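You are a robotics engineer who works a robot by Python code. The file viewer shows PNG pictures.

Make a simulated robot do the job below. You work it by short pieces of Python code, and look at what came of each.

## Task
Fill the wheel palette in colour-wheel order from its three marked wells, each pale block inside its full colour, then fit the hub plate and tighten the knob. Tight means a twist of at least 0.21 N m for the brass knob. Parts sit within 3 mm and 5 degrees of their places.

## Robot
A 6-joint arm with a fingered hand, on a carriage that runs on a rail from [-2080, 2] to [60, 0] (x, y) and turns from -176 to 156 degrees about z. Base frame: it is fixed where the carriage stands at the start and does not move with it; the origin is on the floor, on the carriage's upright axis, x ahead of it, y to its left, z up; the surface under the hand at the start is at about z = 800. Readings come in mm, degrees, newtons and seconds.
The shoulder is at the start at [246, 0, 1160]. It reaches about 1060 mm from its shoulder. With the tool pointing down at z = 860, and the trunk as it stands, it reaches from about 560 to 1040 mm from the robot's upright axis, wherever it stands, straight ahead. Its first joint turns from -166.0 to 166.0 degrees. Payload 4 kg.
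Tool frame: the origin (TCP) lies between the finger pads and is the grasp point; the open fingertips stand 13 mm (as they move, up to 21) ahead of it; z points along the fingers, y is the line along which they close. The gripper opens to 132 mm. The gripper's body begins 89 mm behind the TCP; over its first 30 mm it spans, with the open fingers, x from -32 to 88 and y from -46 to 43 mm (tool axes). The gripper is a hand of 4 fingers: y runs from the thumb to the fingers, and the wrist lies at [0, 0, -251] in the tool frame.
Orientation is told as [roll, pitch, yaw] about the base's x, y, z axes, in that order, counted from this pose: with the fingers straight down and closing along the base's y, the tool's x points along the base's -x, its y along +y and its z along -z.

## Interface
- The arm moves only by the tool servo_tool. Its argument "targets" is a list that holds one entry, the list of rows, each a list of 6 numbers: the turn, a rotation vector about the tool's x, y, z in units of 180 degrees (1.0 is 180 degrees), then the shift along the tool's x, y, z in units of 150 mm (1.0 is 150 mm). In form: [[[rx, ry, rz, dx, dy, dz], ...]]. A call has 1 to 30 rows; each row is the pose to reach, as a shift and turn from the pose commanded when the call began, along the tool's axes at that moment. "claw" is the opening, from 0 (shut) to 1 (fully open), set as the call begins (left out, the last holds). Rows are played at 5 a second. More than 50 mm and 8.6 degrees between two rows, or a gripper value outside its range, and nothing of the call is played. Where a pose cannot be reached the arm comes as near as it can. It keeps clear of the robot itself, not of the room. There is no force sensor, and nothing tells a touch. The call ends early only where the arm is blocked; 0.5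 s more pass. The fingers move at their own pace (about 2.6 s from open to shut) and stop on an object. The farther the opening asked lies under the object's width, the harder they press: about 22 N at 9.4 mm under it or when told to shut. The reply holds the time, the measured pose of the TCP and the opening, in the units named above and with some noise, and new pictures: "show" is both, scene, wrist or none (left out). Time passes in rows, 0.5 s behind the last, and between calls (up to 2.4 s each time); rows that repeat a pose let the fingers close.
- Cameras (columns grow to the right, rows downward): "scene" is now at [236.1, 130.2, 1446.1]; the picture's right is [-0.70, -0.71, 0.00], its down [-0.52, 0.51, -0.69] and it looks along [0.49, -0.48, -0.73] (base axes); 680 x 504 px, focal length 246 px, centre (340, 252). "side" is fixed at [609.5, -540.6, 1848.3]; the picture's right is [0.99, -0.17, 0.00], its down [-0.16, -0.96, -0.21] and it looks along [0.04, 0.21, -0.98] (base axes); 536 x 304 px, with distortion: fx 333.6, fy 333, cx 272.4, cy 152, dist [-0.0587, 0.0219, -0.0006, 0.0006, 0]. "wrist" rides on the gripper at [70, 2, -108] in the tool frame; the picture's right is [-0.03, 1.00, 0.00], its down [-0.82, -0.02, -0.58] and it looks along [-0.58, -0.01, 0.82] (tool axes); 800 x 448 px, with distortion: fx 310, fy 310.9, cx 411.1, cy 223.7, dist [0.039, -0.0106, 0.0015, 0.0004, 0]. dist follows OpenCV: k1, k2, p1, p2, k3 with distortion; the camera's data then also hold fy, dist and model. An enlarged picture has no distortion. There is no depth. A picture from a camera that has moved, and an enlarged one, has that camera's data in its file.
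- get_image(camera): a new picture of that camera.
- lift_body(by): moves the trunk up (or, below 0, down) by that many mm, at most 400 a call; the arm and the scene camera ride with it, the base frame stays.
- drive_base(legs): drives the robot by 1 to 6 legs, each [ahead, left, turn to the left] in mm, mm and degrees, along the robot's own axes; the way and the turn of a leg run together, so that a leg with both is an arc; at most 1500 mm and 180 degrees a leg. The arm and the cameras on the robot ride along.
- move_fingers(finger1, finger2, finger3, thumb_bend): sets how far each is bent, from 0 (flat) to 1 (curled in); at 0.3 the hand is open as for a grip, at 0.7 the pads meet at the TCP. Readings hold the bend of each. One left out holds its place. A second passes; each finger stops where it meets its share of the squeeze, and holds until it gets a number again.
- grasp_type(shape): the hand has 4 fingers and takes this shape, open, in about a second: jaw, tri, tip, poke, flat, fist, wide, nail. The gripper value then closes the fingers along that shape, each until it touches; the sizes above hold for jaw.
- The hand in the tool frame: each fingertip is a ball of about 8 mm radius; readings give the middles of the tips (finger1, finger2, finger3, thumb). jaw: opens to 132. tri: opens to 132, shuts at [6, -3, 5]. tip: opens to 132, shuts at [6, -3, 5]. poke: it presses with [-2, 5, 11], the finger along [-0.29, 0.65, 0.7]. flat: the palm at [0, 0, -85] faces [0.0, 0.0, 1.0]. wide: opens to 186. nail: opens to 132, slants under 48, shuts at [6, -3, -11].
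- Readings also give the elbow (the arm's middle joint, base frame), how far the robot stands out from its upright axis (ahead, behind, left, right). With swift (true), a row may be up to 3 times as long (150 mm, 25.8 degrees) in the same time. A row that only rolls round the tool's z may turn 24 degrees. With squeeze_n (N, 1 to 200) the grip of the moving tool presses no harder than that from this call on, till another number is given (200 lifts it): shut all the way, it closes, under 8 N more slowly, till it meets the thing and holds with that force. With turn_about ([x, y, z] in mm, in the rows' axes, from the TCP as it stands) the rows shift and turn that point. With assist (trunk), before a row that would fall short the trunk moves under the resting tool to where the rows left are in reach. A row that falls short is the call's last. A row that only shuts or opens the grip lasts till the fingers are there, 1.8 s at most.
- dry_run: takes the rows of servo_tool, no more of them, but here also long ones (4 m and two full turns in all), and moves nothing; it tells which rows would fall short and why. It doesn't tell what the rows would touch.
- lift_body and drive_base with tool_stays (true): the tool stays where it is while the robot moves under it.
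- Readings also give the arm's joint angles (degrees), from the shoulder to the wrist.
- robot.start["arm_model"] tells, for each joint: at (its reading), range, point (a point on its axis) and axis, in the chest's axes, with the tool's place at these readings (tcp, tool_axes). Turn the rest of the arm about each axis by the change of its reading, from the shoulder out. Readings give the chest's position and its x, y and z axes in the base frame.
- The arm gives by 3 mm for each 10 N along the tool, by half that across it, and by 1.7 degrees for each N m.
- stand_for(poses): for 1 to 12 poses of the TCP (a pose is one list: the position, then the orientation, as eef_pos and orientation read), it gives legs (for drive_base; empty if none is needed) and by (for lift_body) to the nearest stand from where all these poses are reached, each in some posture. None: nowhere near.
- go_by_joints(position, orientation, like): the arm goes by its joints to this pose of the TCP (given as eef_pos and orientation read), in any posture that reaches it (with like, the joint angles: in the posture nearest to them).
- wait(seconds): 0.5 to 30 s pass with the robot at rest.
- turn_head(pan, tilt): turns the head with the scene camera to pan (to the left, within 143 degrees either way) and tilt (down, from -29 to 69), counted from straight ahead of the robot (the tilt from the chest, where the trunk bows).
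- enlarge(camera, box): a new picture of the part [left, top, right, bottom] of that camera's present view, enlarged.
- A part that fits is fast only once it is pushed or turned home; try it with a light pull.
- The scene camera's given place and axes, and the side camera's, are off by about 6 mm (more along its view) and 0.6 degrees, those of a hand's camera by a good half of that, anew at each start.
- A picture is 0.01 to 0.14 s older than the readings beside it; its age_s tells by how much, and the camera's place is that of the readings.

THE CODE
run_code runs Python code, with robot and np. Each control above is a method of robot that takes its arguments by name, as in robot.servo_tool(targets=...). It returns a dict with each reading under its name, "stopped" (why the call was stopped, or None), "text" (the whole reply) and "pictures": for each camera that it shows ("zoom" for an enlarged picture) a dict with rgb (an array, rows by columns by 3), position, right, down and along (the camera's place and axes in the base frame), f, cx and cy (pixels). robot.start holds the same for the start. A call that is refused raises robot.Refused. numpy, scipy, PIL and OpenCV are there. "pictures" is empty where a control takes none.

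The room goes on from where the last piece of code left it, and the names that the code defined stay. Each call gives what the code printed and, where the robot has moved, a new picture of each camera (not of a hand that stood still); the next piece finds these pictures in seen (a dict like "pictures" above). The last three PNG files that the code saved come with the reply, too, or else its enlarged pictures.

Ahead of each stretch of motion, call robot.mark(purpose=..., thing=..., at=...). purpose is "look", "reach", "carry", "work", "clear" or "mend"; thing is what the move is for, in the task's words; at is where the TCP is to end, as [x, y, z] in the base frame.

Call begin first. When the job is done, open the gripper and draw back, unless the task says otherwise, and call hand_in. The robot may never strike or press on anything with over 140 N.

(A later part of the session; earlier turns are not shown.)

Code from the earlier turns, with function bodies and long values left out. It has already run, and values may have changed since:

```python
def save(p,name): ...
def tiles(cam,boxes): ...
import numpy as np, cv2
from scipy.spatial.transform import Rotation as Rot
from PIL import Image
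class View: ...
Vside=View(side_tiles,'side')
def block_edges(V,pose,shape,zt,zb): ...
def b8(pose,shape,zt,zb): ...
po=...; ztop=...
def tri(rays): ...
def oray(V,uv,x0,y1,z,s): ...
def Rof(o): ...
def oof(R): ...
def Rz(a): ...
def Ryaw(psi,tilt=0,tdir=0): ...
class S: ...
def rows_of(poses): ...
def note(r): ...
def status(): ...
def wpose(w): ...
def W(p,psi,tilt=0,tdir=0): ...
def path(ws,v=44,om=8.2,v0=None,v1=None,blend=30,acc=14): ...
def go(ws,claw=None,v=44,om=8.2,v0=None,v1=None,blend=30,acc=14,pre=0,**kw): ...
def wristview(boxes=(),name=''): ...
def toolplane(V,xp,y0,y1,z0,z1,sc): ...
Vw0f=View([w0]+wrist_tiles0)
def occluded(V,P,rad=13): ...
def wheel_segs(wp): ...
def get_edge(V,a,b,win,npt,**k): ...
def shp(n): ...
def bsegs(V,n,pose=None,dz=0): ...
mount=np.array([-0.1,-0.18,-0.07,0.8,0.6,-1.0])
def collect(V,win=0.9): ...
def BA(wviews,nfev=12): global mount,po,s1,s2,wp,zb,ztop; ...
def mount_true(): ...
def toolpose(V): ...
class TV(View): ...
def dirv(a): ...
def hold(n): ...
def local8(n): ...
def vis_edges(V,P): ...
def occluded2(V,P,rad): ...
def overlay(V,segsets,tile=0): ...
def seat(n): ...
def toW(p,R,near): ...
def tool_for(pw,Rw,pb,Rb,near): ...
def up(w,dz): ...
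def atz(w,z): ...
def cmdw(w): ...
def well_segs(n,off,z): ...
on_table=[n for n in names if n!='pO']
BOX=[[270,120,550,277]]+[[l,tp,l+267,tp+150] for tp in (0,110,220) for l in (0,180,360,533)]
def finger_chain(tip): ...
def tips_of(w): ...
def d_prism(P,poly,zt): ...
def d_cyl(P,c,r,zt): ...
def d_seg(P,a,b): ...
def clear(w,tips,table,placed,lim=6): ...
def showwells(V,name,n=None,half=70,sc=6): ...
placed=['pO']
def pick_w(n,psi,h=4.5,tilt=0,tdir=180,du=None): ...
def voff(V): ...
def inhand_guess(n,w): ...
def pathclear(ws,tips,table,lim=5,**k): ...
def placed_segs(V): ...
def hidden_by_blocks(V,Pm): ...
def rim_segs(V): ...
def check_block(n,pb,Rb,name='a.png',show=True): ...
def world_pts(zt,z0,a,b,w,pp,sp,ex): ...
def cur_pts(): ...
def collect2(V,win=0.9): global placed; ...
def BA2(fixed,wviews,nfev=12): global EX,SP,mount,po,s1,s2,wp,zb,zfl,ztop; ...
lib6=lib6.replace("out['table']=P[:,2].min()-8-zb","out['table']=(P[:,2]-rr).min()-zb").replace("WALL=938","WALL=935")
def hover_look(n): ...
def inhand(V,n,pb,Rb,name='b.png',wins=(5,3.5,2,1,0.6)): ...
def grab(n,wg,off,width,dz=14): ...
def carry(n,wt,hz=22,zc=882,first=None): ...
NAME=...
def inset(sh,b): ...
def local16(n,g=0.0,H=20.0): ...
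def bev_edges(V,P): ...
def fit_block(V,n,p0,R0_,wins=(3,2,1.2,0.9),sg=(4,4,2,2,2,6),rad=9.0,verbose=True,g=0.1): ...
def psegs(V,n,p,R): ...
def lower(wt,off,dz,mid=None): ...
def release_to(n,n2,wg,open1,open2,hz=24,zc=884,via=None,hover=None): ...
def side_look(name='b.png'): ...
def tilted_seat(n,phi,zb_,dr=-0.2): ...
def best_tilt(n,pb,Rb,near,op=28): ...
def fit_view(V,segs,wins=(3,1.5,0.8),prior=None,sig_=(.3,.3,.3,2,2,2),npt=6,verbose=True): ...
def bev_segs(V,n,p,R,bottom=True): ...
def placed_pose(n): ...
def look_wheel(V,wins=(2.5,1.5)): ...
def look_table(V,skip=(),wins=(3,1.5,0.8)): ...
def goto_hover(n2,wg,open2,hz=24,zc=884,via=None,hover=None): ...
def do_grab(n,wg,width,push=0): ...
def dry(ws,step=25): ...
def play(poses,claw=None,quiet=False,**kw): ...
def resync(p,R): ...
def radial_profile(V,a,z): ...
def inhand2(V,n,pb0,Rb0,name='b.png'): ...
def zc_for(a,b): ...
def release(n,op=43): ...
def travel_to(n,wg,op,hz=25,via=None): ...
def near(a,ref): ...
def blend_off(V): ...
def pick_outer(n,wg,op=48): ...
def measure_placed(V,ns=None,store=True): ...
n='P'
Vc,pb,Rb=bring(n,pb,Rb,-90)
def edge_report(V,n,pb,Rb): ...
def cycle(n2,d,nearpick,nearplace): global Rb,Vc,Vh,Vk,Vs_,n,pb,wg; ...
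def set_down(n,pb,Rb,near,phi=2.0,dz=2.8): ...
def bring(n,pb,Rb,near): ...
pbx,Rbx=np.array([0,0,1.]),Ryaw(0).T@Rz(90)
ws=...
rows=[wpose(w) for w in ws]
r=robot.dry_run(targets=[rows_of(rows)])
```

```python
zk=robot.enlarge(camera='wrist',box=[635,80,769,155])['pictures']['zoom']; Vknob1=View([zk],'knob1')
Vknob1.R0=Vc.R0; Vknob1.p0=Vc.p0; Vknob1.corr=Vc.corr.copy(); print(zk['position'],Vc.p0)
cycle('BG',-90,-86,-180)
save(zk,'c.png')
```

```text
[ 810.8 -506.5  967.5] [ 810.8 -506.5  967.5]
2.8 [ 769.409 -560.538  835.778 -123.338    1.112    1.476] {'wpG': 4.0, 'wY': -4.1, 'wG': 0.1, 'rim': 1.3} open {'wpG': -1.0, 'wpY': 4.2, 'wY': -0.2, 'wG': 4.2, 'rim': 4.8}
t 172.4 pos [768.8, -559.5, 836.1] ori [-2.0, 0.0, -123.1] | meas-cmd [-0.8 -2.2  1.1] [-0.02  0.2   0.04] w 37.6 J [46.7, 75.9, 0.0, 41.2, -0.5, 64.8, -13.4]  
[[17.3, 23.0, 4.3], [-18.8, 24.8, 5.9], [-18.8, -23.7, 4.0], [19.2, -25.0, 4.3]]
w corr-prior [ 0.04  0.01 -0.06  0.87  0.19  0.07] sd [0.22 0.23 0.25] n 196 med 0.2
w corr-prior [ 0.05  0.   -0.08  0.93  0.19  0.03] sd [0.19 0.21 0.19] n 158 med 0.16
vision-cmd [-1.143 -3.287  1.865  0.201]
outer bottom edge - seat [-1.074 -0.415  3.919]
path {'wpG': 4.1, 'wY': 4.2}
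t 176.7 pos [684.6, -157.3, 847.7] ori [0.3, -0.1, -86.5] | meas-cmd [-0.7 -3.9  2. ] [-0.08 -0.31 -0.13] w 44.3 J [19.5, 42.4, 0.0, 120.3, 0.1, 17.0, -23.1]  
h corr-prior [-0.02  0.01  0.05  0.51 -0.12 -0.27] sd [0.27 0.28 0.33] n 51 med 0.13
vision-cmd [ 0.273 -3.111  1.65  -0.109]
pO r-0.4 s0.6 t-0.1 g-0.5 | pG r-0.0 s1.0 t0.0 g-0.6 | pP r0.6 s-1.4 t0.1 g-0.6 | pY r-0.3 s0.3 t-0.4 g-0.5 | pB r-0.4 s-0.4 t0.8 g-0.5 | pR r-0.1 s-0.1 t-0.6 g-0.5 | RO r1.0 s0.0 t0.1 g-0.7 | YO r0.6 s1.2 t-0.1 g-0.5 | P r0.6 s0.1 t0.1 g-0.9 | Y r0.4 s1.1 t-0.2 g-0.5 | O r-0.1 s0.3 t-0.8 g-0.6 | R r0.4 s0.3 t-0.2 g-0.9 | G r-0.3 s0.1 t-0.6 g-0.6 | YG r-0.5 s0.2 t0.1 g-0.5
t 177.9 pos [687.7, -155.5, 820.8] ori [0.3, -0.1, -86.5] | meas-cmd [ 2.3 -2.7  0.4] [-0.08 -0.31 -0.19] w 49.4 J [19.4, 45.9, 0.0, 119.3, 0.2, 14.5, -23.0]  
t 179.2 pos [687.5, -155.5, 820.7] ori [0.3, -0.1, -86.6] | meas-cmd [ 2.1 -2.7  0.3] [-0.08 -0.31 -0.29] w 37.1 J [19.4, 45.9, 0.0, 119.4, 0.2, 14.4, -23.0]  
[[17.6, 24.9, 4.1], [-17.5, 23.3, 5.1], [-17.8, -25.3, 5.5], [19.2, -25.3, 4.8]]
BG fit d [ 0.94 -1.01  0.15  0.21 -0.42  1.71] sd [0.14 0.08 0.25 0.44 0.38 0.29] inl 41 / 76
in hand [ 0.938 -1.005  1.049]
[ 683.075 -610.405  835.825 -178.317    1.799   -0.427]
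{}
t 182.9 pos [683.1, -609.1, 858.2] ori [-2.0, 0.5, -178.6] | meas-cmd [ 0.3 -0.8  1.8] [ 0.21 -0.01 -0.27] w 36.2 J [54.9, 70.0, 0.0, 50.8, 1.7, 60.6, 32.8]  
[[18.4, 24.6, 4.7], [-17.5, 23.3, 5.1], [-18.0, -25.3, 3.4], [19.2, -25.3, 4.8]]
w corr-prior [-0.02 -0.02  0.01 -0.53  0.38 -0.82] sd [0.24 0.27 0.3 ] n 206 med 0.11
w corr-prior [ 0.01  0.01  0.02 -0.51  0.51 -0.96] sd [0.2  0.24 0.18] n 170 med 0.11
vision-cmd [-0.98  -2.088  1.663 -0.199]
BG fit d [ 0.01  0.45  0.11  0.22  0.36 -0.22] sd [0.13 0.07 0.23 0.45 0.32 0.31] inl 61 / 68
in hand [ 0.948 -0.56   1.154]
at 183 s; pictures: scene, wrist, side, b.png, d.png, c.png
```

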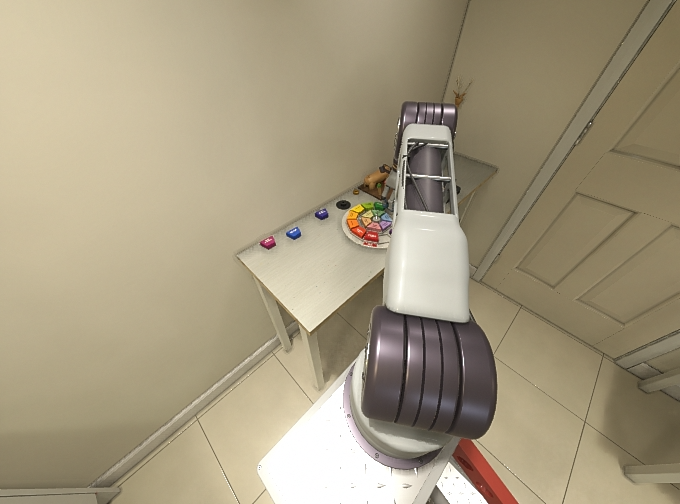

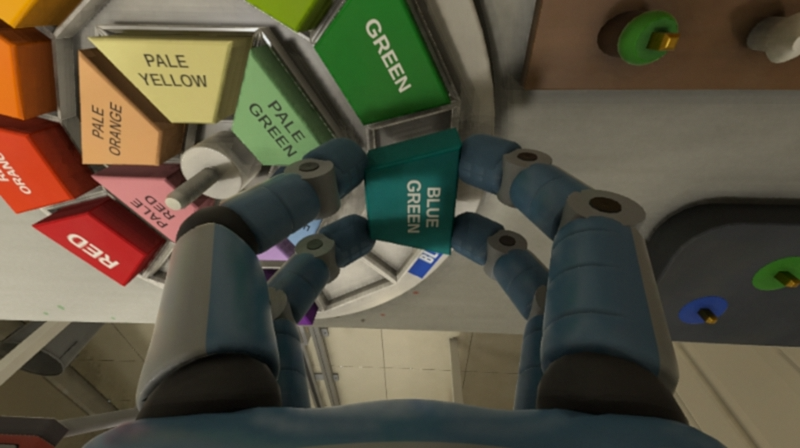

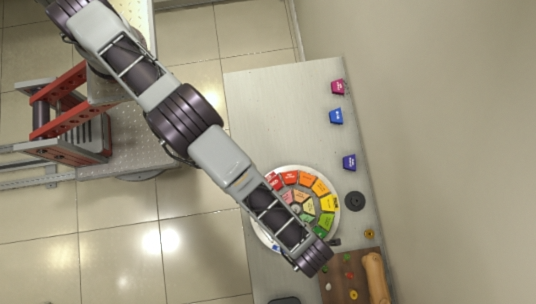

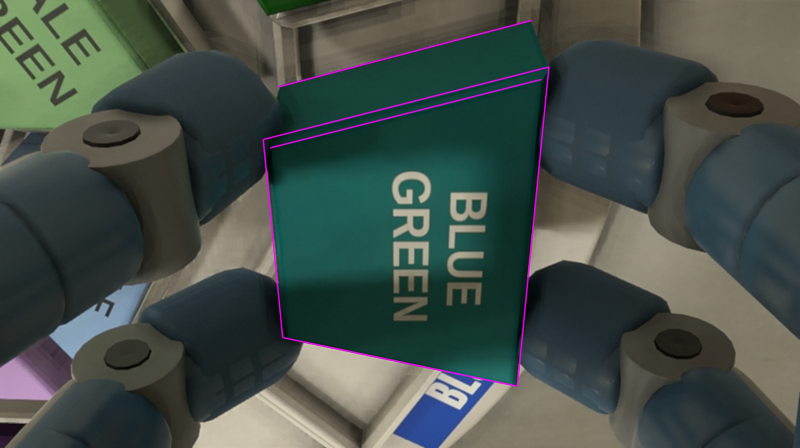

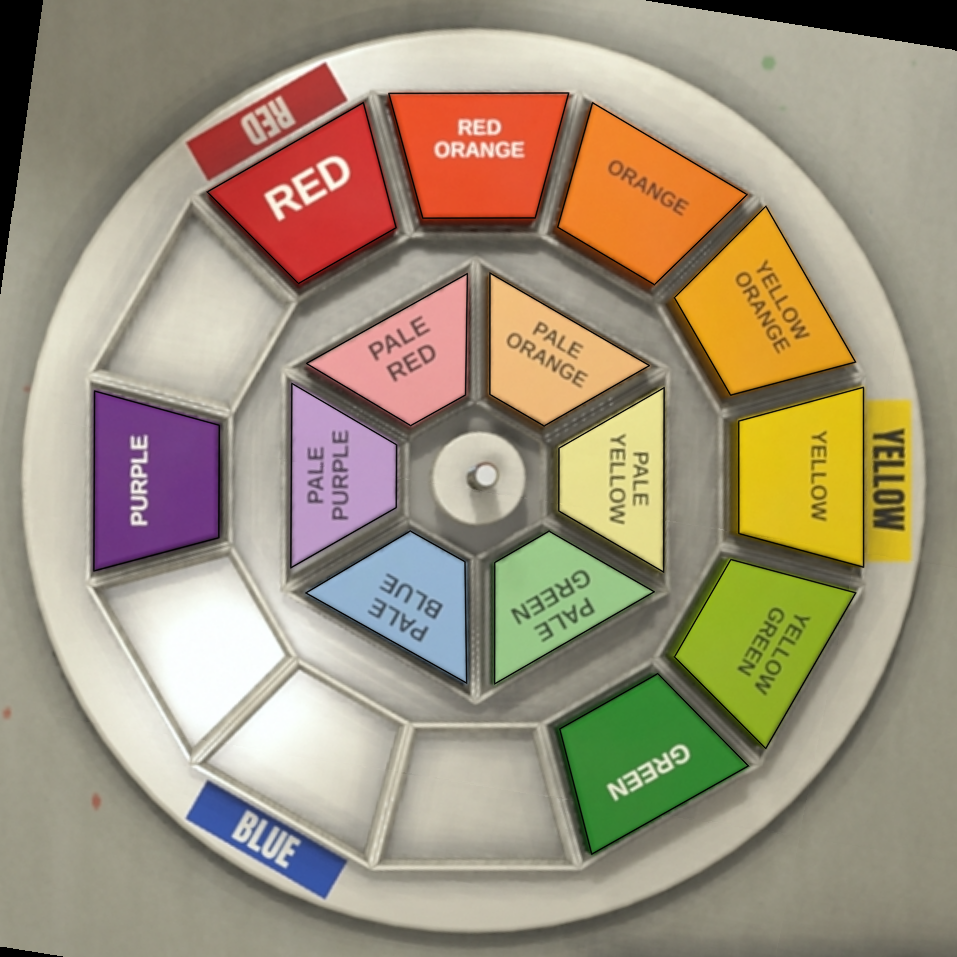

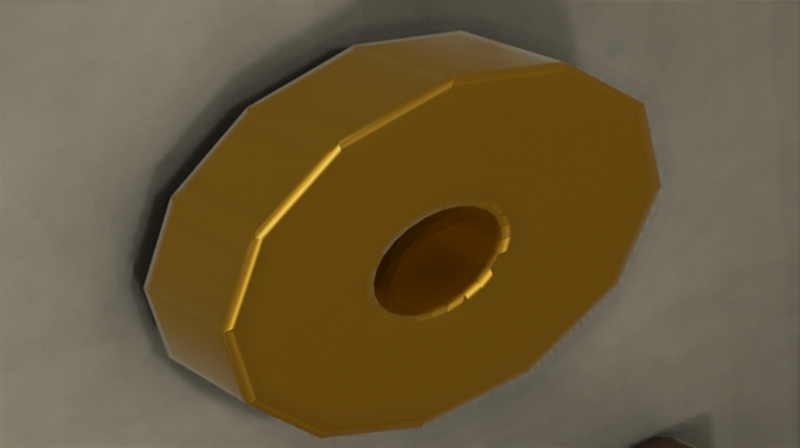

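```python
Vt=View(tiles('side',[[300,tp,389,tp+50] for tp in (70,100,135)]),'side'); Vt.corr=Vside.corr.copy()
for m in ('B','BP','RP'):
    a=fit_block(Vside,m,np.r_[po[m][:2],ztop],Rz(po[m][2]),wins=(1.5,1,0.8),sg=(3,3,.05,.05,.05,4),verbose=False)
    b=fit_block(Vt,m,np.r_[po[m][:2],ztop],Rz(po[m][2]),wins=(2.5,1.5,1,0.8),sg=(3,3,.05,.05,.05,4),verbose=False)
    d=np.r_[(b[0]-a[0])[:2],np.degrees(Rot.from_matrix(b[1]@a[1].T).as_rotvec()[2])]; print(m,d)
    if np.abs(d).max()>0.6: po[m]=po[m]+d
def travel_to(n,wg,op,hz=25,via=None,claw=None):
    robot.mark(purpose='reach',thing=NAME.get(n,n)+(' block' if n in NAME else ''),at=wg[:3].round(1).tolist())
    wh=cmdw(up(wg,hz)); zc=zc_for(S.w,wh)
    ws=[atz(S.w,zc)]+([] if via is None else [via])+[atz(wh,max(zc-10,866)),wh]
    pc=pathclear(ws,op,on_table,blend=20); print('path',pc)
    assert min(pc.get('wall',9),pc.get('wallbody',9),pc.get('stud',9))>2
    r=go(ws,v0=6,v1=4,blend=20)
    return hover_look(n)
cycle('B',-90,-92,-210)
```

```text
B [0.663 0.052 0.512]
BP [0.064 0.028 0.121]
RP [0.156 0.03  0.097]
2.8 [ 683.056 -609.955  835.953 -178.536    1.57    -0.071] {'wpG': 4.7, 'wpB': 5.5, 'wG': -0.1, 'rim': 2.4} open {'wpG': 1.5, 'wpB': 1.8, 'wG': 3.5, 'rim': 4.9}
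t 184.0 pos [684.4, -610.8, 835.5] ori [-1.7, 0.1, -178.4] | meas-cmd [ 0.8 -2.9  0.2] [0.13 0.02 0.02] w 36.1 J [54.6, 72.1, 0.0, 49.7, 1.2, 59.5, 33.3]  
[[18.4, 24.6, 4.7], [-16.9, 23.7, 4.8], [-18.0, -25.3, 3.4], [19.2, -25.3, 4.8]]
w corr-prior [ 0.01  0.03  0.01  0.6  -0.57 -0.07] sd [0.23 0.25 0.27] n 188 med 0.1
w corr-prior [ 0.01  0.04  0.01  0.68 -0.52 -0.2 ] sd [0.19 0.2  0.17] n 154 med 0.08
vision-cmd [-0.398 -2.825  1.164 -0.055]
outer bottom edge - seat [0.48  0.16  3.272]
path {'wpG': 4.3}
t 189.1 pos [868.0, -236.5, 846.3] ori [-0.2, -0.1, -91.9] | meas-cmd [ 1.6 -0.8  0.6] [-0.09  0.2  -0.06] w 44.3 J [20.8, 58.5, 0.0, 78.8, -0.1, 42.9, -18.9]  
h corr-prior [-0.01  0.04 -0.02  1.18 -0.07 -0.69] sd [0.26 0.28 0.37] n 58 med 0.13
vision-cmd [ 2.235 -1.981  0.755  0.07 ]
pO r-0.4 s0.6 t-0.1 g-0.5 | pG r-0.1 s1.0 t-0.0 g-0.5 | pP r0.6 s-1.5 t0.1 g-0.6 | pY r-0.3 s0.3 t-0.4 g-0.5 | pB r-0.4 s-0.4 t0.7 g-0.5 | pR r-0.1 s-0.1 t-0.6 g-0.6 | RO r0.5 s-0.2 t0.9 g-0.9 | YO r0.6 s1.2 t-0.0 g-0.5 | P r0.6 s0.1 t0.1 g-0.8 | Y r0.4 s1.1 t-0.2 g-0.5 | O r-0.2 s0.2 t-0.8 g-0.6 | R r0.3 s0.7 t-0.3 g-0.9 | G r-0.2 s0.2 t-0.6 g-0.6 | YG r-0.5 s0.3 t0.1 g-0.5 | BG r0.1 s0.2 t-0.1 g-0.7
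t 190.2 pos [864.6, -237.1, 820.2] ori [-0.2, -0.1, -91.9] | meas-cmd [-0.7 -1.3 -0.5] [-0.09  0.2  -0.01] w 48.5 J [20.9, 60.8, 0.0, 78.6, -0.1, 40.8, -18.9]  
t 191.5 pos [864.5, -237.1, 820.3] ori [-0.2, -0.1, -91.9] | meas-cmd [-0.8 -1.3 -0.4] [-0.09  0.2  -0.01] w 35.9 J [20.9, 60.8, 0.0, 78.7, -0.1, 40.8, -18.9]  
[[18.0, 23.9, 3.8], [-17.9, 24.1, 4.5], [-18.0, -24.8, 4.7], [18.6, -25.0, 4.6]]
B fit d [-0.64 -1.06 -0.13  0.19  0.36  0.96] sd [0.15 0.08 0.25 0.42 0.36 0.29] inl 44 / 74
in hand [-0.645 -1.06   0.769]
[ 635.233 -597.505  835.548 -209.053    1.748   -0.595]
{}
t 195.9 pos [636.4, -597.7, 856.6] ori [-1.5, -0.3, 150.9] | meas-cmd [ 1.5 -2.3  0.5] [-0.29  0.13 -0.05] w 36.2 J [57.2, 63.9, 0.0, 64.6, 1.4, 52.5, 61.0]  
[[18.0, 23.9, 3.8], [-18.8, 23.9, 5.0], [-18.0, -25.1, 4.1], [18.6, -25.0, 4.6]]
w corr-prior [-0.01 -0.01 -0.02 -0.12  0.31 -1.73] sd [0.25 0.27 0.28] n 229 med 0.15
w corr-prior [-0.   -0.01 -0.02  0.01  0.42 -1.89] sd [0.21 0.23 0.2 ] n 173 med 0.14
vision-cmd [ 0.128 -2.601  1.03   0.045]
B fit d [ 0.04  0.37 -0.01 -0.1  -0.07 -0.98] sd [0.14 0.06 0.23 0.42 0.34 0.25] inl 65 / 72
in hand [-0.608 -0.692  0.761]
at 196 s; pictures: scene, wrist, side, a.png, b.png, d.png
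```

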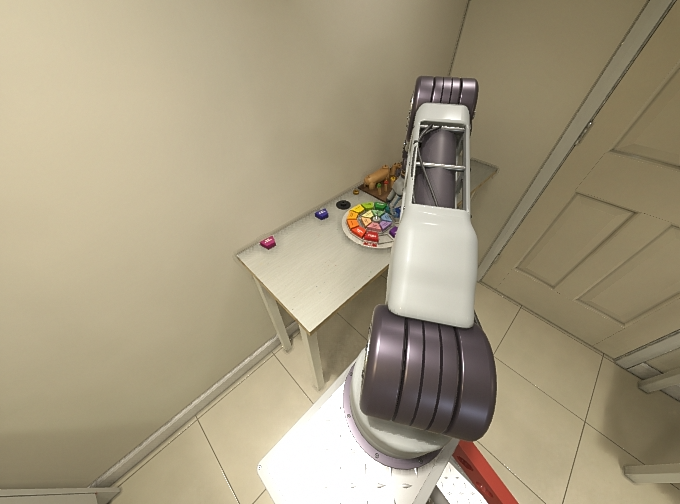

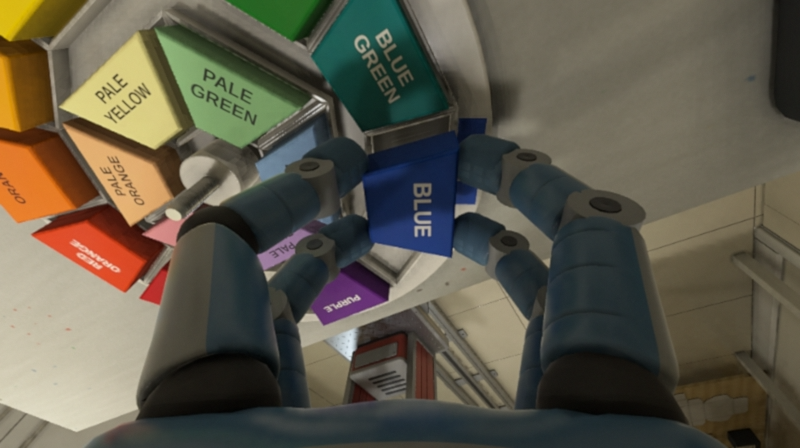

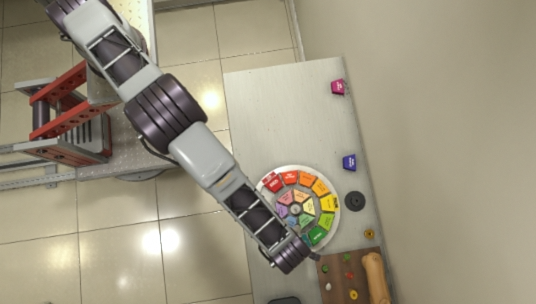

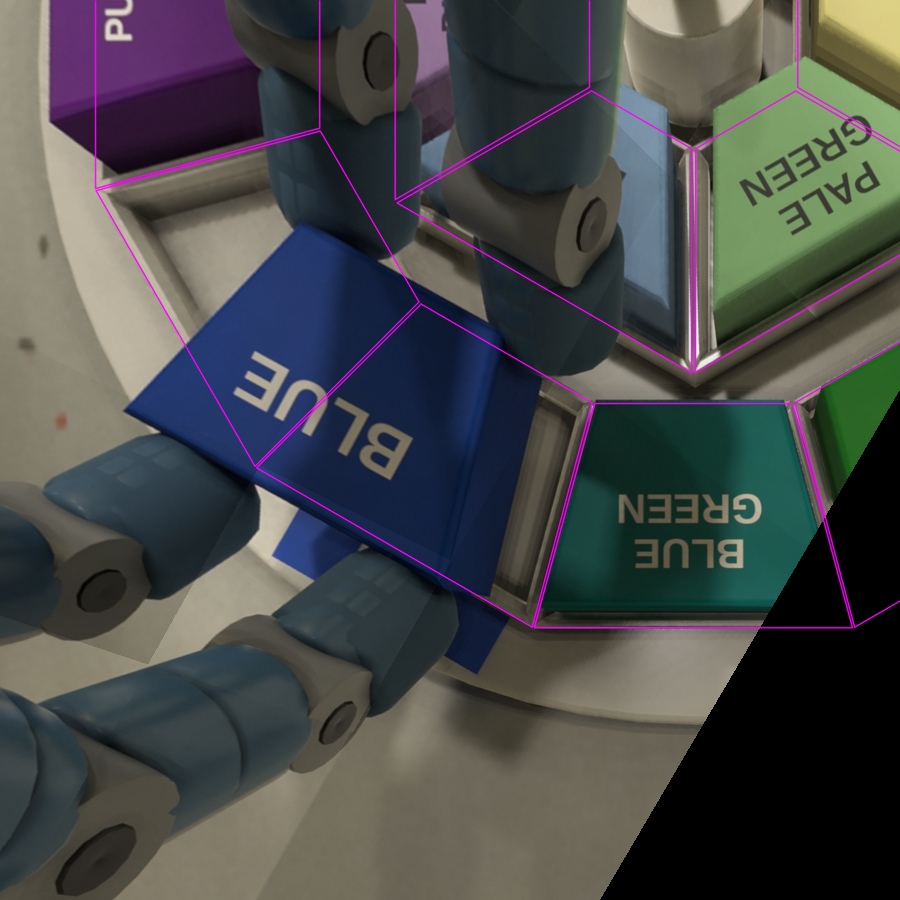

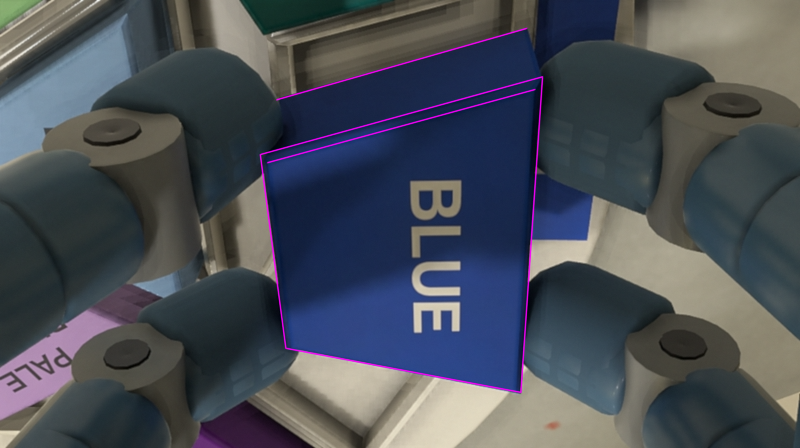

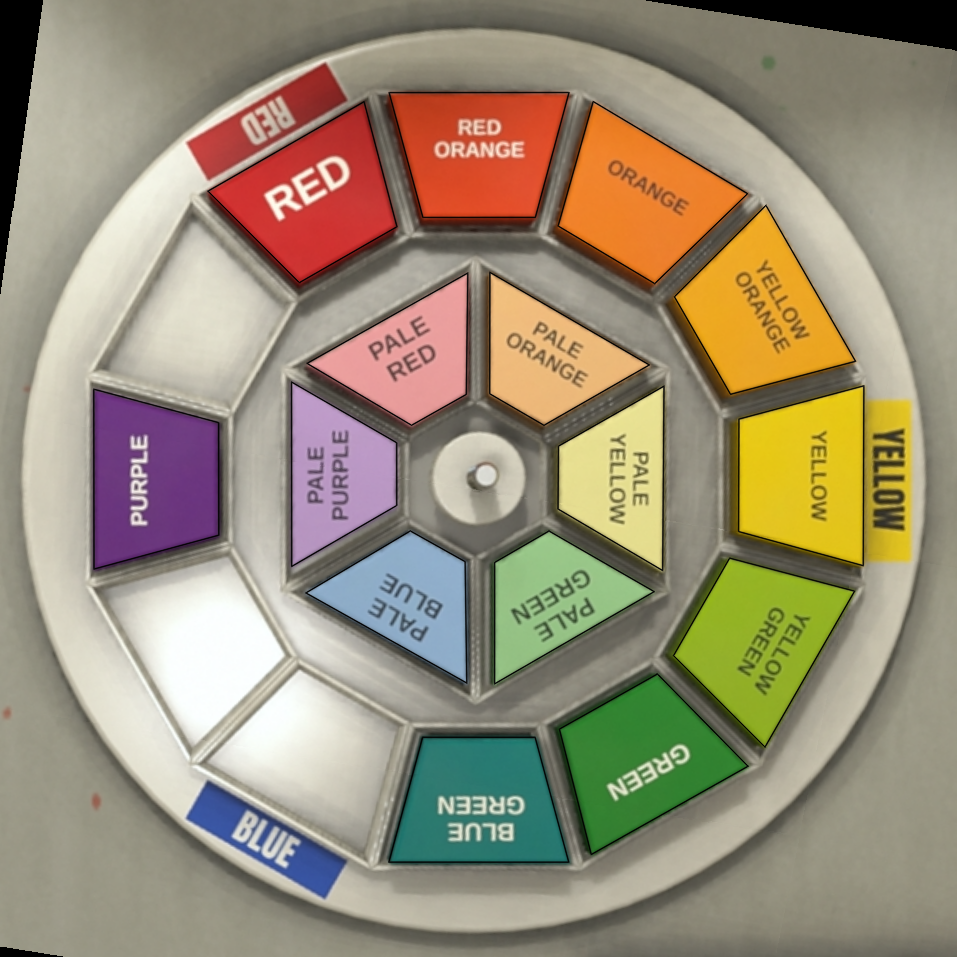

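```python
for m,psi in (('BP',po['BP'][2]-90),('RP',po['RP'][2]-90),('RP',po['RP'][2]-270)):
    for du in (-12,-16,-20,-28,-33,-38):
        op=2*(18.9+4-du); w=pick_w(m,psi,3.3,du=du)
        if op>132: continue
        c=[clear(w,o,[],[],30) for o in np.linspace(36,op,6)]
        print(m,round(psi),du,round(op),'wall',min(x['wall'] for x in c if 'wall' in x),'body',c[0].get('wallbody'),'own',clear(w,op,[m],[],30)[m],'table',min(x['table'] for x in c))
```

```text
BP -98 -12 70 wall 3.2 body 17.4 own 4.0 table 5.9
BP -98 -16 78 wall 5.7 body 21.3 own 4.0 table 5.9
BP -98 -20 86 wall 6.4 body 25.3 own 4.0 table 5.9
BP -98 -28 102 wall 7.3 body None own 4.0 table 5.9
BP -98 -33 112 wall 7.9 body None own 4.0 table 5.9
BP -98 -38 122 wall 7.4 body None own 3.5 table 5.9
RP -93 -12 70 wall -9.2 body 4.3 own 4.0 table 5.9
RP -93 -16 78 wall -6.7 body 8.3 own 4.0 table 5.9
RP -93 -20 86 wall -5.7 body 12.3 own 4.0 table 5.9
RP -93 -28 102 wall -4.8 body 20.3 own 4.0 table 5.9
RP -93 -33 112 wall -4.2 body 25.3 own 4.0 table 5.9
RP -93 -38 122 wall -4.8 body None own 3.5 table 5.9
RP -273 -12 70 wall -9.2 body 4.9 own 4.0 table 5.9
RP -273 -16 78 wall -6.7 body 8.9 own 4.0 table 5.9
RP -273 -20 86 wall -5.7 body 12.9 own 4.0 table 5.9
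RP -273 -28 102 wall -4.8 body 20.9 own 4.0 table 5.9
RP -273 -33 112 wall -4.2 body 25.9 own 3.8 table 5.9
RP -273 -38 122 wall -4.8 body None own 3.5 table 5.9
at 196 s; pictures: none, as the robot has not moved
```

```python
lib6=lib6.replace("out['wall']=WALL-P[:,0].max()-9","out['wall']=WALL-(P[:,0]+rr+1).max()"); open('lib6.py','w').write(lib6); exec(lib6)
Vk=set_down(n,pb,Rb,S.w[3]); e=Vk.edge_
assert abs(e[0])<1.6 and abs(e[1])<1.6 and e[2]<5.5, e
release(n)
n='BP'; du=-14; op=2*(18.9+4-du); wg=pick_w(n,po[n][2]-90,3.5,du=du); print([clear(wg,o,on_table,placed,12) for o in (36,55,op)])
Vh=travel_to(n,wg,op,hz=28)
Vs_=side_look('d.png'); measure_placed(Vs_,['B','BG','pB'])
off=blend_off(Vh)
go([up(wg-off,15),wg-off],v=12,v0=3,v1=4,acc=4,blend=8,claw=op/132,pre=2); print(S.r['fingertips'])
Vq=wristview([[270,120,550,277]],'q'); save(Vq.tiles[-1],'b.png')
r=play([wpose(S.w)],claw=33/132,squeeze_n=8); print(r['fingertips']); on_table.remove(n)
pb0,Rb0=inhand_guess(n,wg); pb0[2]-=0.8; pb0[:2]=[0,-0.8]
Vg=wristview([[270,120,550,277]],'g'); pb,Rb=inhand2(Vg,n,pb0,Rb0,'c.png')
```

```text
2.8 [ 635.362 -597.17   835.55  -210.032    1.802   -0.703] {'wpB': 5.3, 'wBG': -1.9, 'rim': 2.2} open {'wpB': 1.3, 'wBG': 1.6, 'rim': 5.9}
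t 196.9 pos [635.5, -596.5, 837.7] ori [-1.8, -0.2, 149.9] | meas-cmd [ 0.3 -1.7  2.7] [-0.14 -0.03 -0.05] w 36.5 J [57.4, 65.6, 0.0, 64.4, 2.1, 51.1, 61.3]  
[[18.0, 23.9, 3.8], [-18.8, 23.9, 5.0], [-18.0, -25.1, 4.1], [18.6, -25.0, 4.6]]
w corr-prior [-0.03 -0.02  0.    0.52  0.64 -1.12] sd [0.25 0.24 0.27] n 213 med 0.17
w corr-prior [-0.01 -0.01  0.02  0.68  0.78 -1.28] sd [0.2  0.21 0.18] n 166 med 0.13
vision-cmd [-0.854 -2.023  1.833  0.112]
outer bottom edge - seat [-0.092 -0.934  4.134]
[{'BP': -11.5, 'table': 5.7, 'wall': 8.2}, {'BP': -5.4, 'table': 5.9, 'wall': 6.5}, {'BP': 4.0, 'table': 6.2, 'wall': 4.8}]
path {'wpB': 0.4, 'wall': 4.8}
t 202.4 pos [867.7, -392.9, 848.6] ori [0.0, 0.1, -98.2] | meas-cmd [ 2.7 -1.8  0.1] [ 0.1  -0.01 -0.3 ] w 44.8 J [32.4, 67.2, 0.0, 58.5, 0.1, 54.4, -24.4]  
h corr-prior [ 0.    0.   -0.    0.03 -0.32  0.24] sd [0.29 0.31 0.83] n 23 med 0.1
vision-cmd [ 1.591 -2.836  1.095 -0.087]
B r0.1 s0.0 t0.2 g-0.8 | BG r0.1 s0.4 t-0.1 g-0.7 | pB r-0.5 s-0.4 t0.8 g-0.6
t 204.8 pos [864.7, -392.7, 820.2] ori [0.0, 0.1, -98.2] | meas-cmd [ 0.4 -2.  -0.2] [ 0.1  -0.01 -0.35] w 71.7 J [32.4, 69.6, 0.0, 58.0, 0.1, 52.4, -24.4]  
[[17.6, 45.3, 5.3], [-17.8, 44.9, 4.7], [-18.3, -43.7, 4.7], [18.6, -43.4, 6.0]]
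t 206.5 pos [864.5, -392.6, 820.1] ori [0.0, 0.1, -98.2] | meas-cmd [ 0.2 -1.9 -0.3] [ 0.1  -0.01 -0.35] w 36.5 J [32.4, 69.6, 0.0, 58.1, 0.1, 52.3, -24.4]  
[[18.9, 23.2, 4.3], [-17.8, 24.1, 3.8], [-18.1, -25.0, 4.3], [18.9, -24.3, 4.1]]
BP fit d [ 1.31  0.04 -0.6   0.08  0.46  0.13] sd [0.14 0.07 0.23 0.41 0.35 0.24] inl 51 / 75
in hand [ 1.306 -0.758  0.101]
at 207 s; pictures: scene, wrist, side, d.png, b.png, c.png
```

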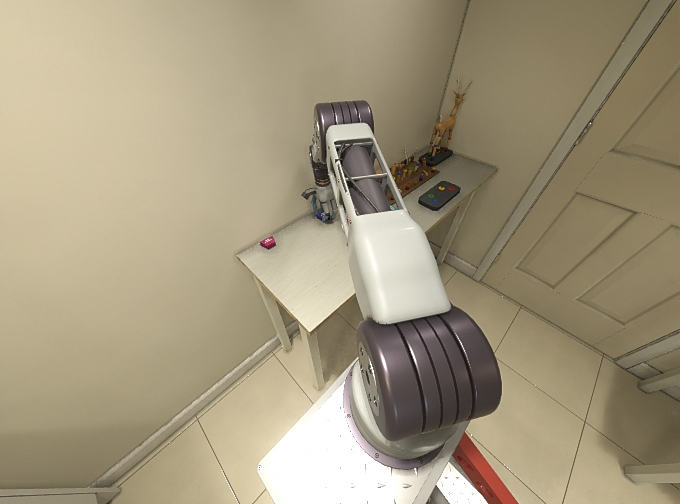

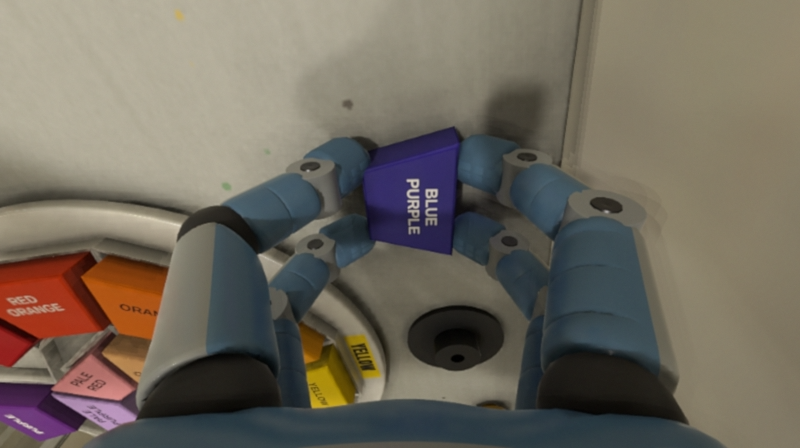

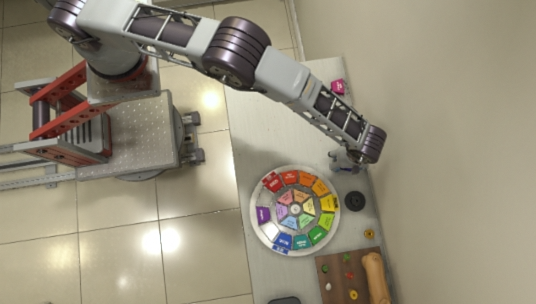

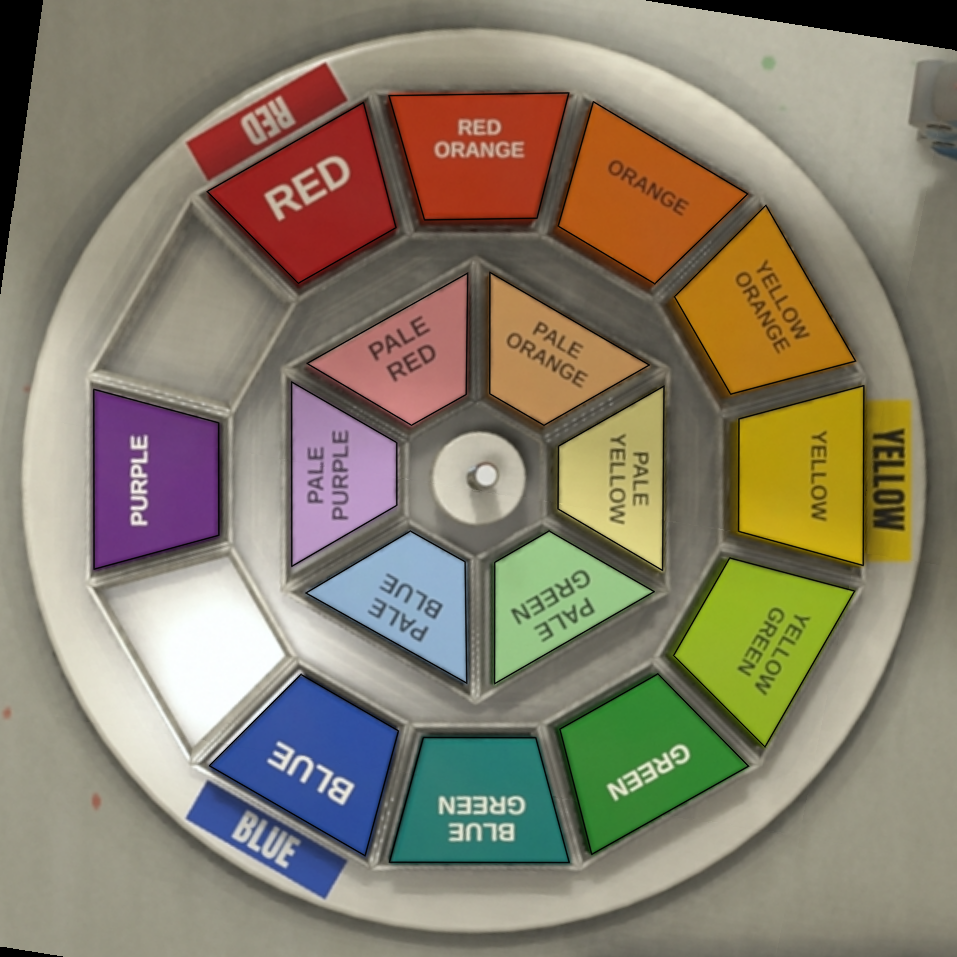

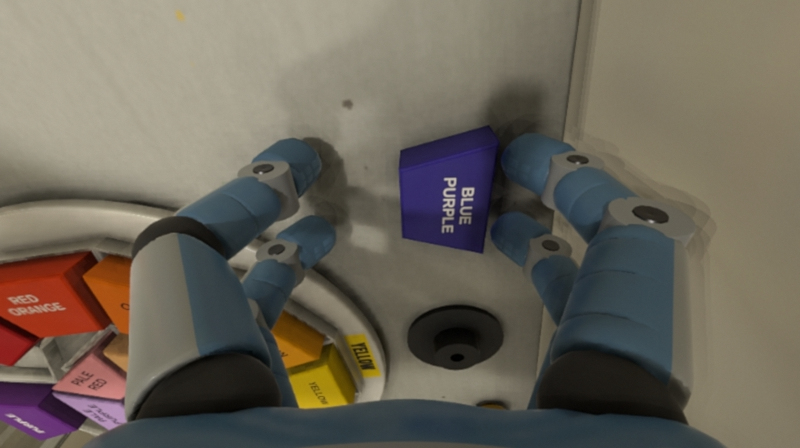

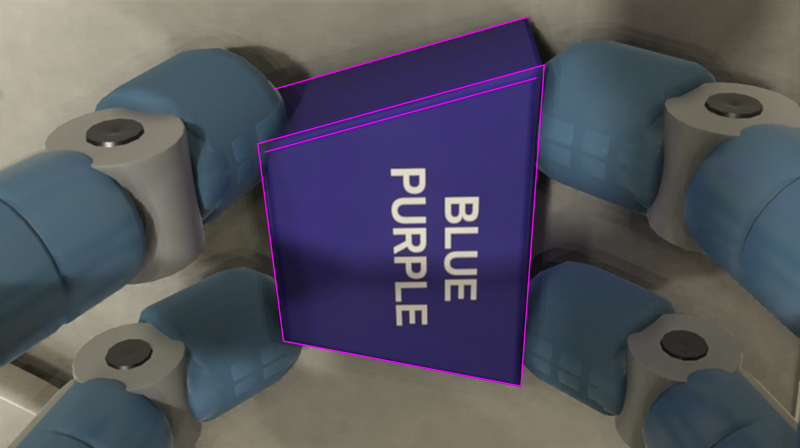

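```python
Vq.tips=np.array([[17.6, 45.3, 5.3], [-17.8, 44.9, 4.7], [-18.3, -43.7, 4.7], [18.6, -43.4, 6.0]])
imq=np.vstack([toolplane(TV(Vq),27.3,-90,90,-70,20,5),toolplane(TV(Vw0f),27.3,-90,90,-70,20,5)])
wt=tool_for(*tilted_seat(n,2,2.8,-0.3),pb,Rb,-240); print(wt)
first=atz(S.w,888); first[0]-=12
Vc=carry(n,wt,hz=21,zc=888,first=first); pb,Rb=inhand2(Vc,n,pb,Rb)
Image.fromarray(imq).save('c.png')
```

```text
[ 598.166 -559.753  834.902 -239.888    1.36    -1.435]
{}
t 211.6 pos [600.9, -560.2, 855.8] ori [-2.0, -0.2, 120.1] | meas-cmd [ 3.  -2.5  0.3] [-0.18 -0.19 -0.02] w 36.0 J [58.4, 57.1, 0.0, 80.2, 3.0, 43.0, 89.3]  
[[18.9, 23.2, 4.3], [-17.8, 24.1, 3.8], [-18.0, -25.5, 4.7], [18.9, -24.3, 4.1]]
w corr-prior [ 0.02 -0.02 -0.01  0.95 -1.09 -0.06] sd [0.22 0.24 0.24] n 229 med 0.11
w corr-prior [-0.02  0.01  0.01  1.03 -1.09 -0.32] sd [0.19 0.22 0.2 ] n 176 med 0.1
vision-cmd [ 0.485 -2.505  0.763 -0.021]
BP fit d [ 0.05 -0.05  0.44 -0.21 -0.35 -0.14] sd [0.12 0.07 0.22 0.42 0.32 0.25] inl 66 / 72
in hand [ 1.352 -0.804  0.544]
at 212 s; pictures: scene, wrist, side, a.png, b.png, c.png
```

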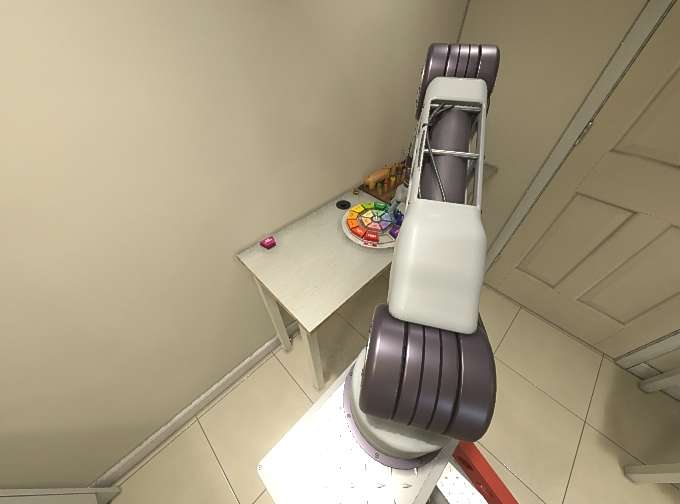

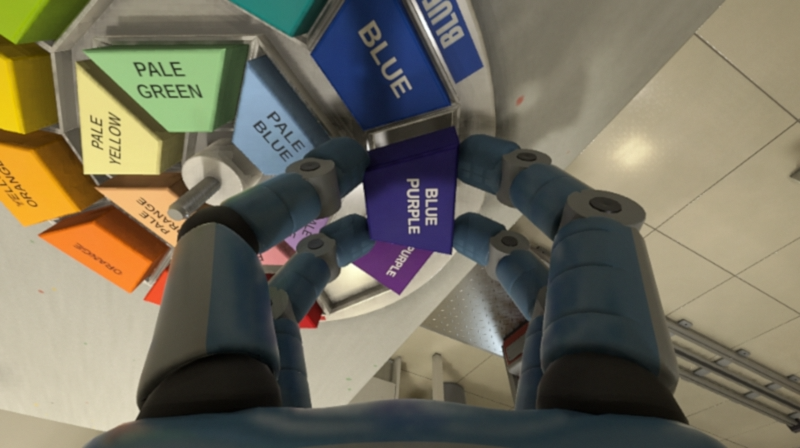

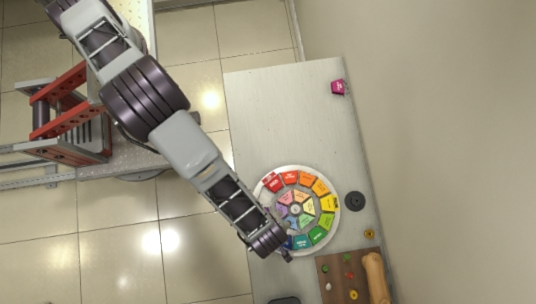

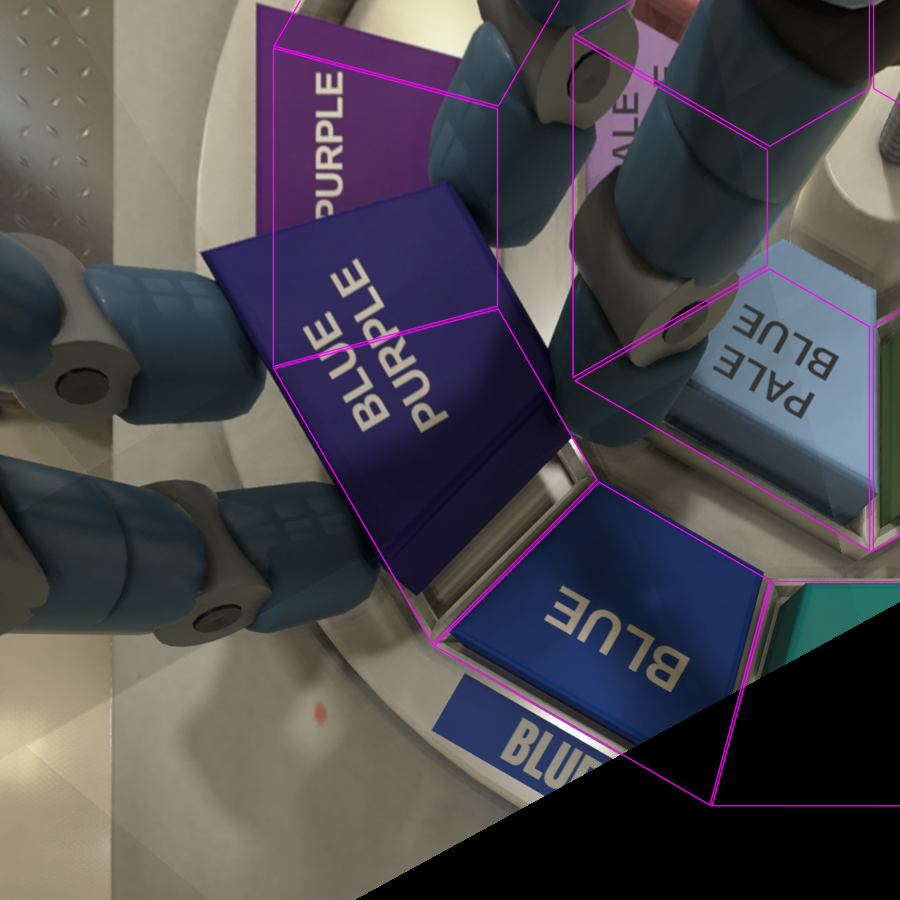

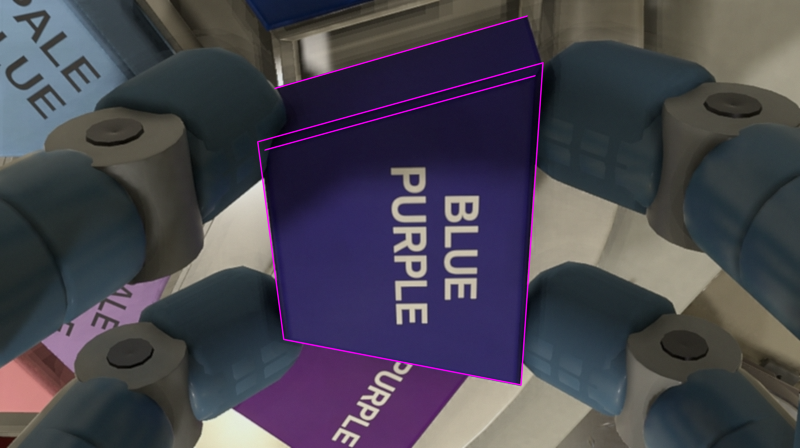

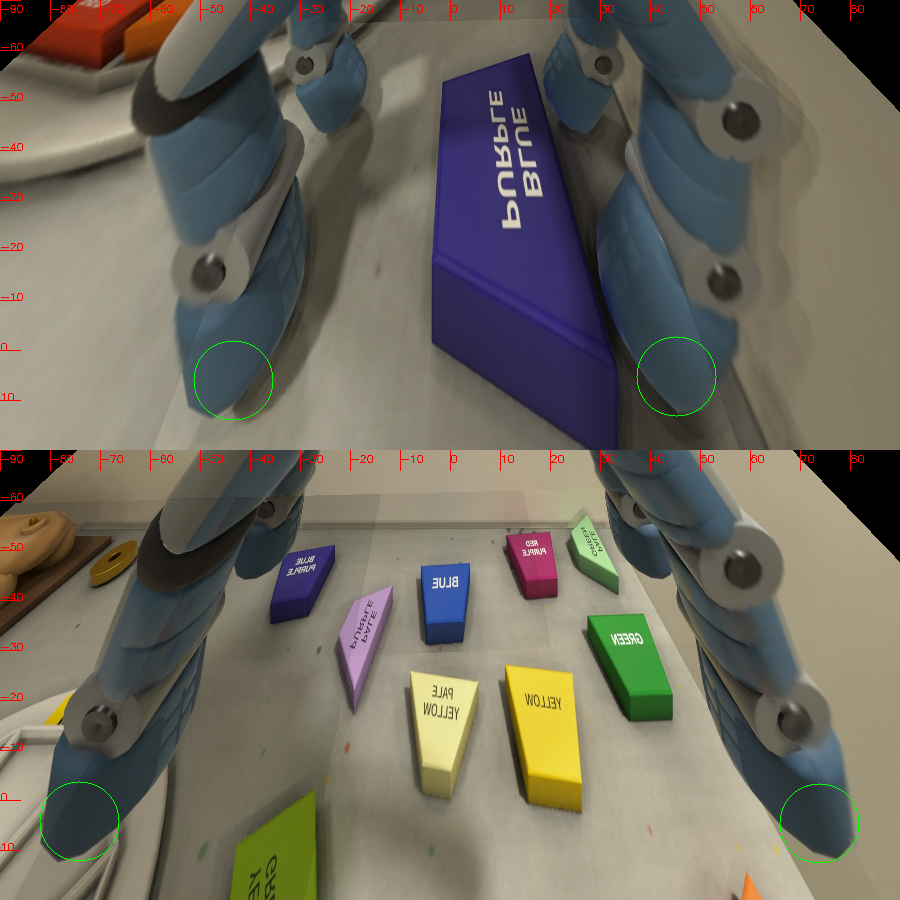

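```python
du=-36; op=2*(18.9+3.5-du); wgR=pick_w('RP',po['RP'][2]-270,3.5,du=du); print(wgR,[clear(wgR,o,on_table,placed,12) for o in (36,80,100,op)])
r=dry([atz(S.w,880),atz(cmdw(wgR),880),cmdw(wgR)]); ok='every row is in reach' in r['text']
w2=cmdw(wgR); w2[3]-=0.7; r=dry([atz(S.w,880),atz(w2,880),w2])
assert ok
Vk=set_down(n,pb,Rb,S.w[3]); e=Vk.edge_
assert abs(e[0])<1.6 and abs(e[1])<1.6 and e[2]<5.5, e
release(n)
n='RP'; wg=wgR
robot.mark(purpose='reach',thing='red-purple block',at=wg[:3].round(1).tolist())
wh=cmdw(up(wg,28)); wh[0]-=2
ws=[atz(S.w,880),atz(wh,872),wh]; print(pathclear(ws,43,on_table,blend=20))
go([atz(S.w,858)],v0=6,v1=20)
go([atz(S.w,888),atz(wh,878),wh],claw=op/132,v0=20,v1=4,blend=20); print(S.r['fingertips'])
Vh=hover_look(n)
Vs_=side_look('d.png'); measure_placed(Vs_,['B','BP','P'])
Image.fromarray(toolplane(TV(Vh),27.3,-90,90,-70,20,5)).save('c.png')
```

```text
[ 856.716 -135.316  820.935 -273.315    0.      -0.   ] [{'RP': -9.7, 'table': 5.7}, {'RP': -11.5, 'table': 6.4}, {'RP': -4.9, 'table': 7.4, 'wall': 7.5}, {'RP': 3.1, 'table': 8.5, 'wall': 0.5}]
every row is in reach
fingertips at the last pose, as now bent (base frame): [[833.0, -151.0, 817.0], [835.0, -116.0, 817.0], [884.0, -118.0, 816.0], [881.0, -155.0, 817.0]]
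every row is in reach
fingertips at the last pose, as now bent (base frame): [[833.0, -151.0, 817.0], [835.0, -115.0, 817.0], [884.0, -119.0, 816.0], [880.0, -156.0, 817.0]]
2.8 [ 598.09  -559.742  835.332 -240.031    1.167   -1.792] {'wpP': 4.6, 'wP': -1.8, 'wB': -0.7, 'rim': 2.1} open {'wpP': 1.3, 'wpB': 1.9, 'wP': 1.1, 'wB': 2.8, 'rim': 4.8}
t 212.8 pos [598.2, -558.9, 835.7] ori [-2.0, -0.2, 120.0] | meas-cmd [ 0.4 -1.5  0.8] [0.01 0.16 0.02] w 36.0 J [58.5, 59.0, 0.0, 79.8, 3.1, 41.4, 89.2]  
[[18.9, 23.2, 4.3], [-17.8, 24.1, 3.8], [-18.0, -25.5, 4.7], [18.9, -24.3, 4.1]]
w corr-prior [ 0.01 -0.    0.05  0.55 -0.5   0.48] sd [0.21 0.23 0.24] n 233 med 0.1
w corr-prior [-0.01  0.01  0.07  0.67 -0.44  0.28] sd [0.17 0.2  0.18] n 190 med 0.13
vision-cmd [ 0.635 -2.318  1.11   0.111]
outer bottom edge - seat [-0.494  0.126  3.531]
{'wpB': 4.3}
t 214.7 pos [598.8, -559.2, 859.2] ori [-2.1, -0.2, 120.1] | meas-cmd [ 1.  -1.8  1.2] [0.06 0.07 0.12] w 44.3 J [58.5, 56.8, 0.0, 80.4, 2.9, 43.1, 89.3]  
t 218.1 pos [855.9, -134.8, 849.7] ori [0.2, 0.1, 86.5] | meas-cmd [ 1.5 -1.6  1.2] [-0.09  0.21 -0.19] w 115.3 J [12.5, 54.1, 0.0, 88.9, 0.0, 37.3, 170.9]  
[[17.9, 66.3, 5.5], [-17.9, 65.4, 5.1], [-17.3, -66.2, 4.6], [18.5, -66.9, 5.1]]
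h corr-prior [-0.01 -0.01 -0.01 -0.74  0.6   0.3 ] sd [0.29 0.29 0.62] n 35 med 0.09
vision-cmd [ 0.219 -1.735  0.214 -0.021]
B r0.1 s0.1 t0.2 g-0.8 | BP r0.5 s-0.8 t0.0 g-0.9 | P r0.6 s-0.1 t0.0 g-0.8
at 218 s; pictures: scene, wrist, side, a.png, d.png, c.png
```

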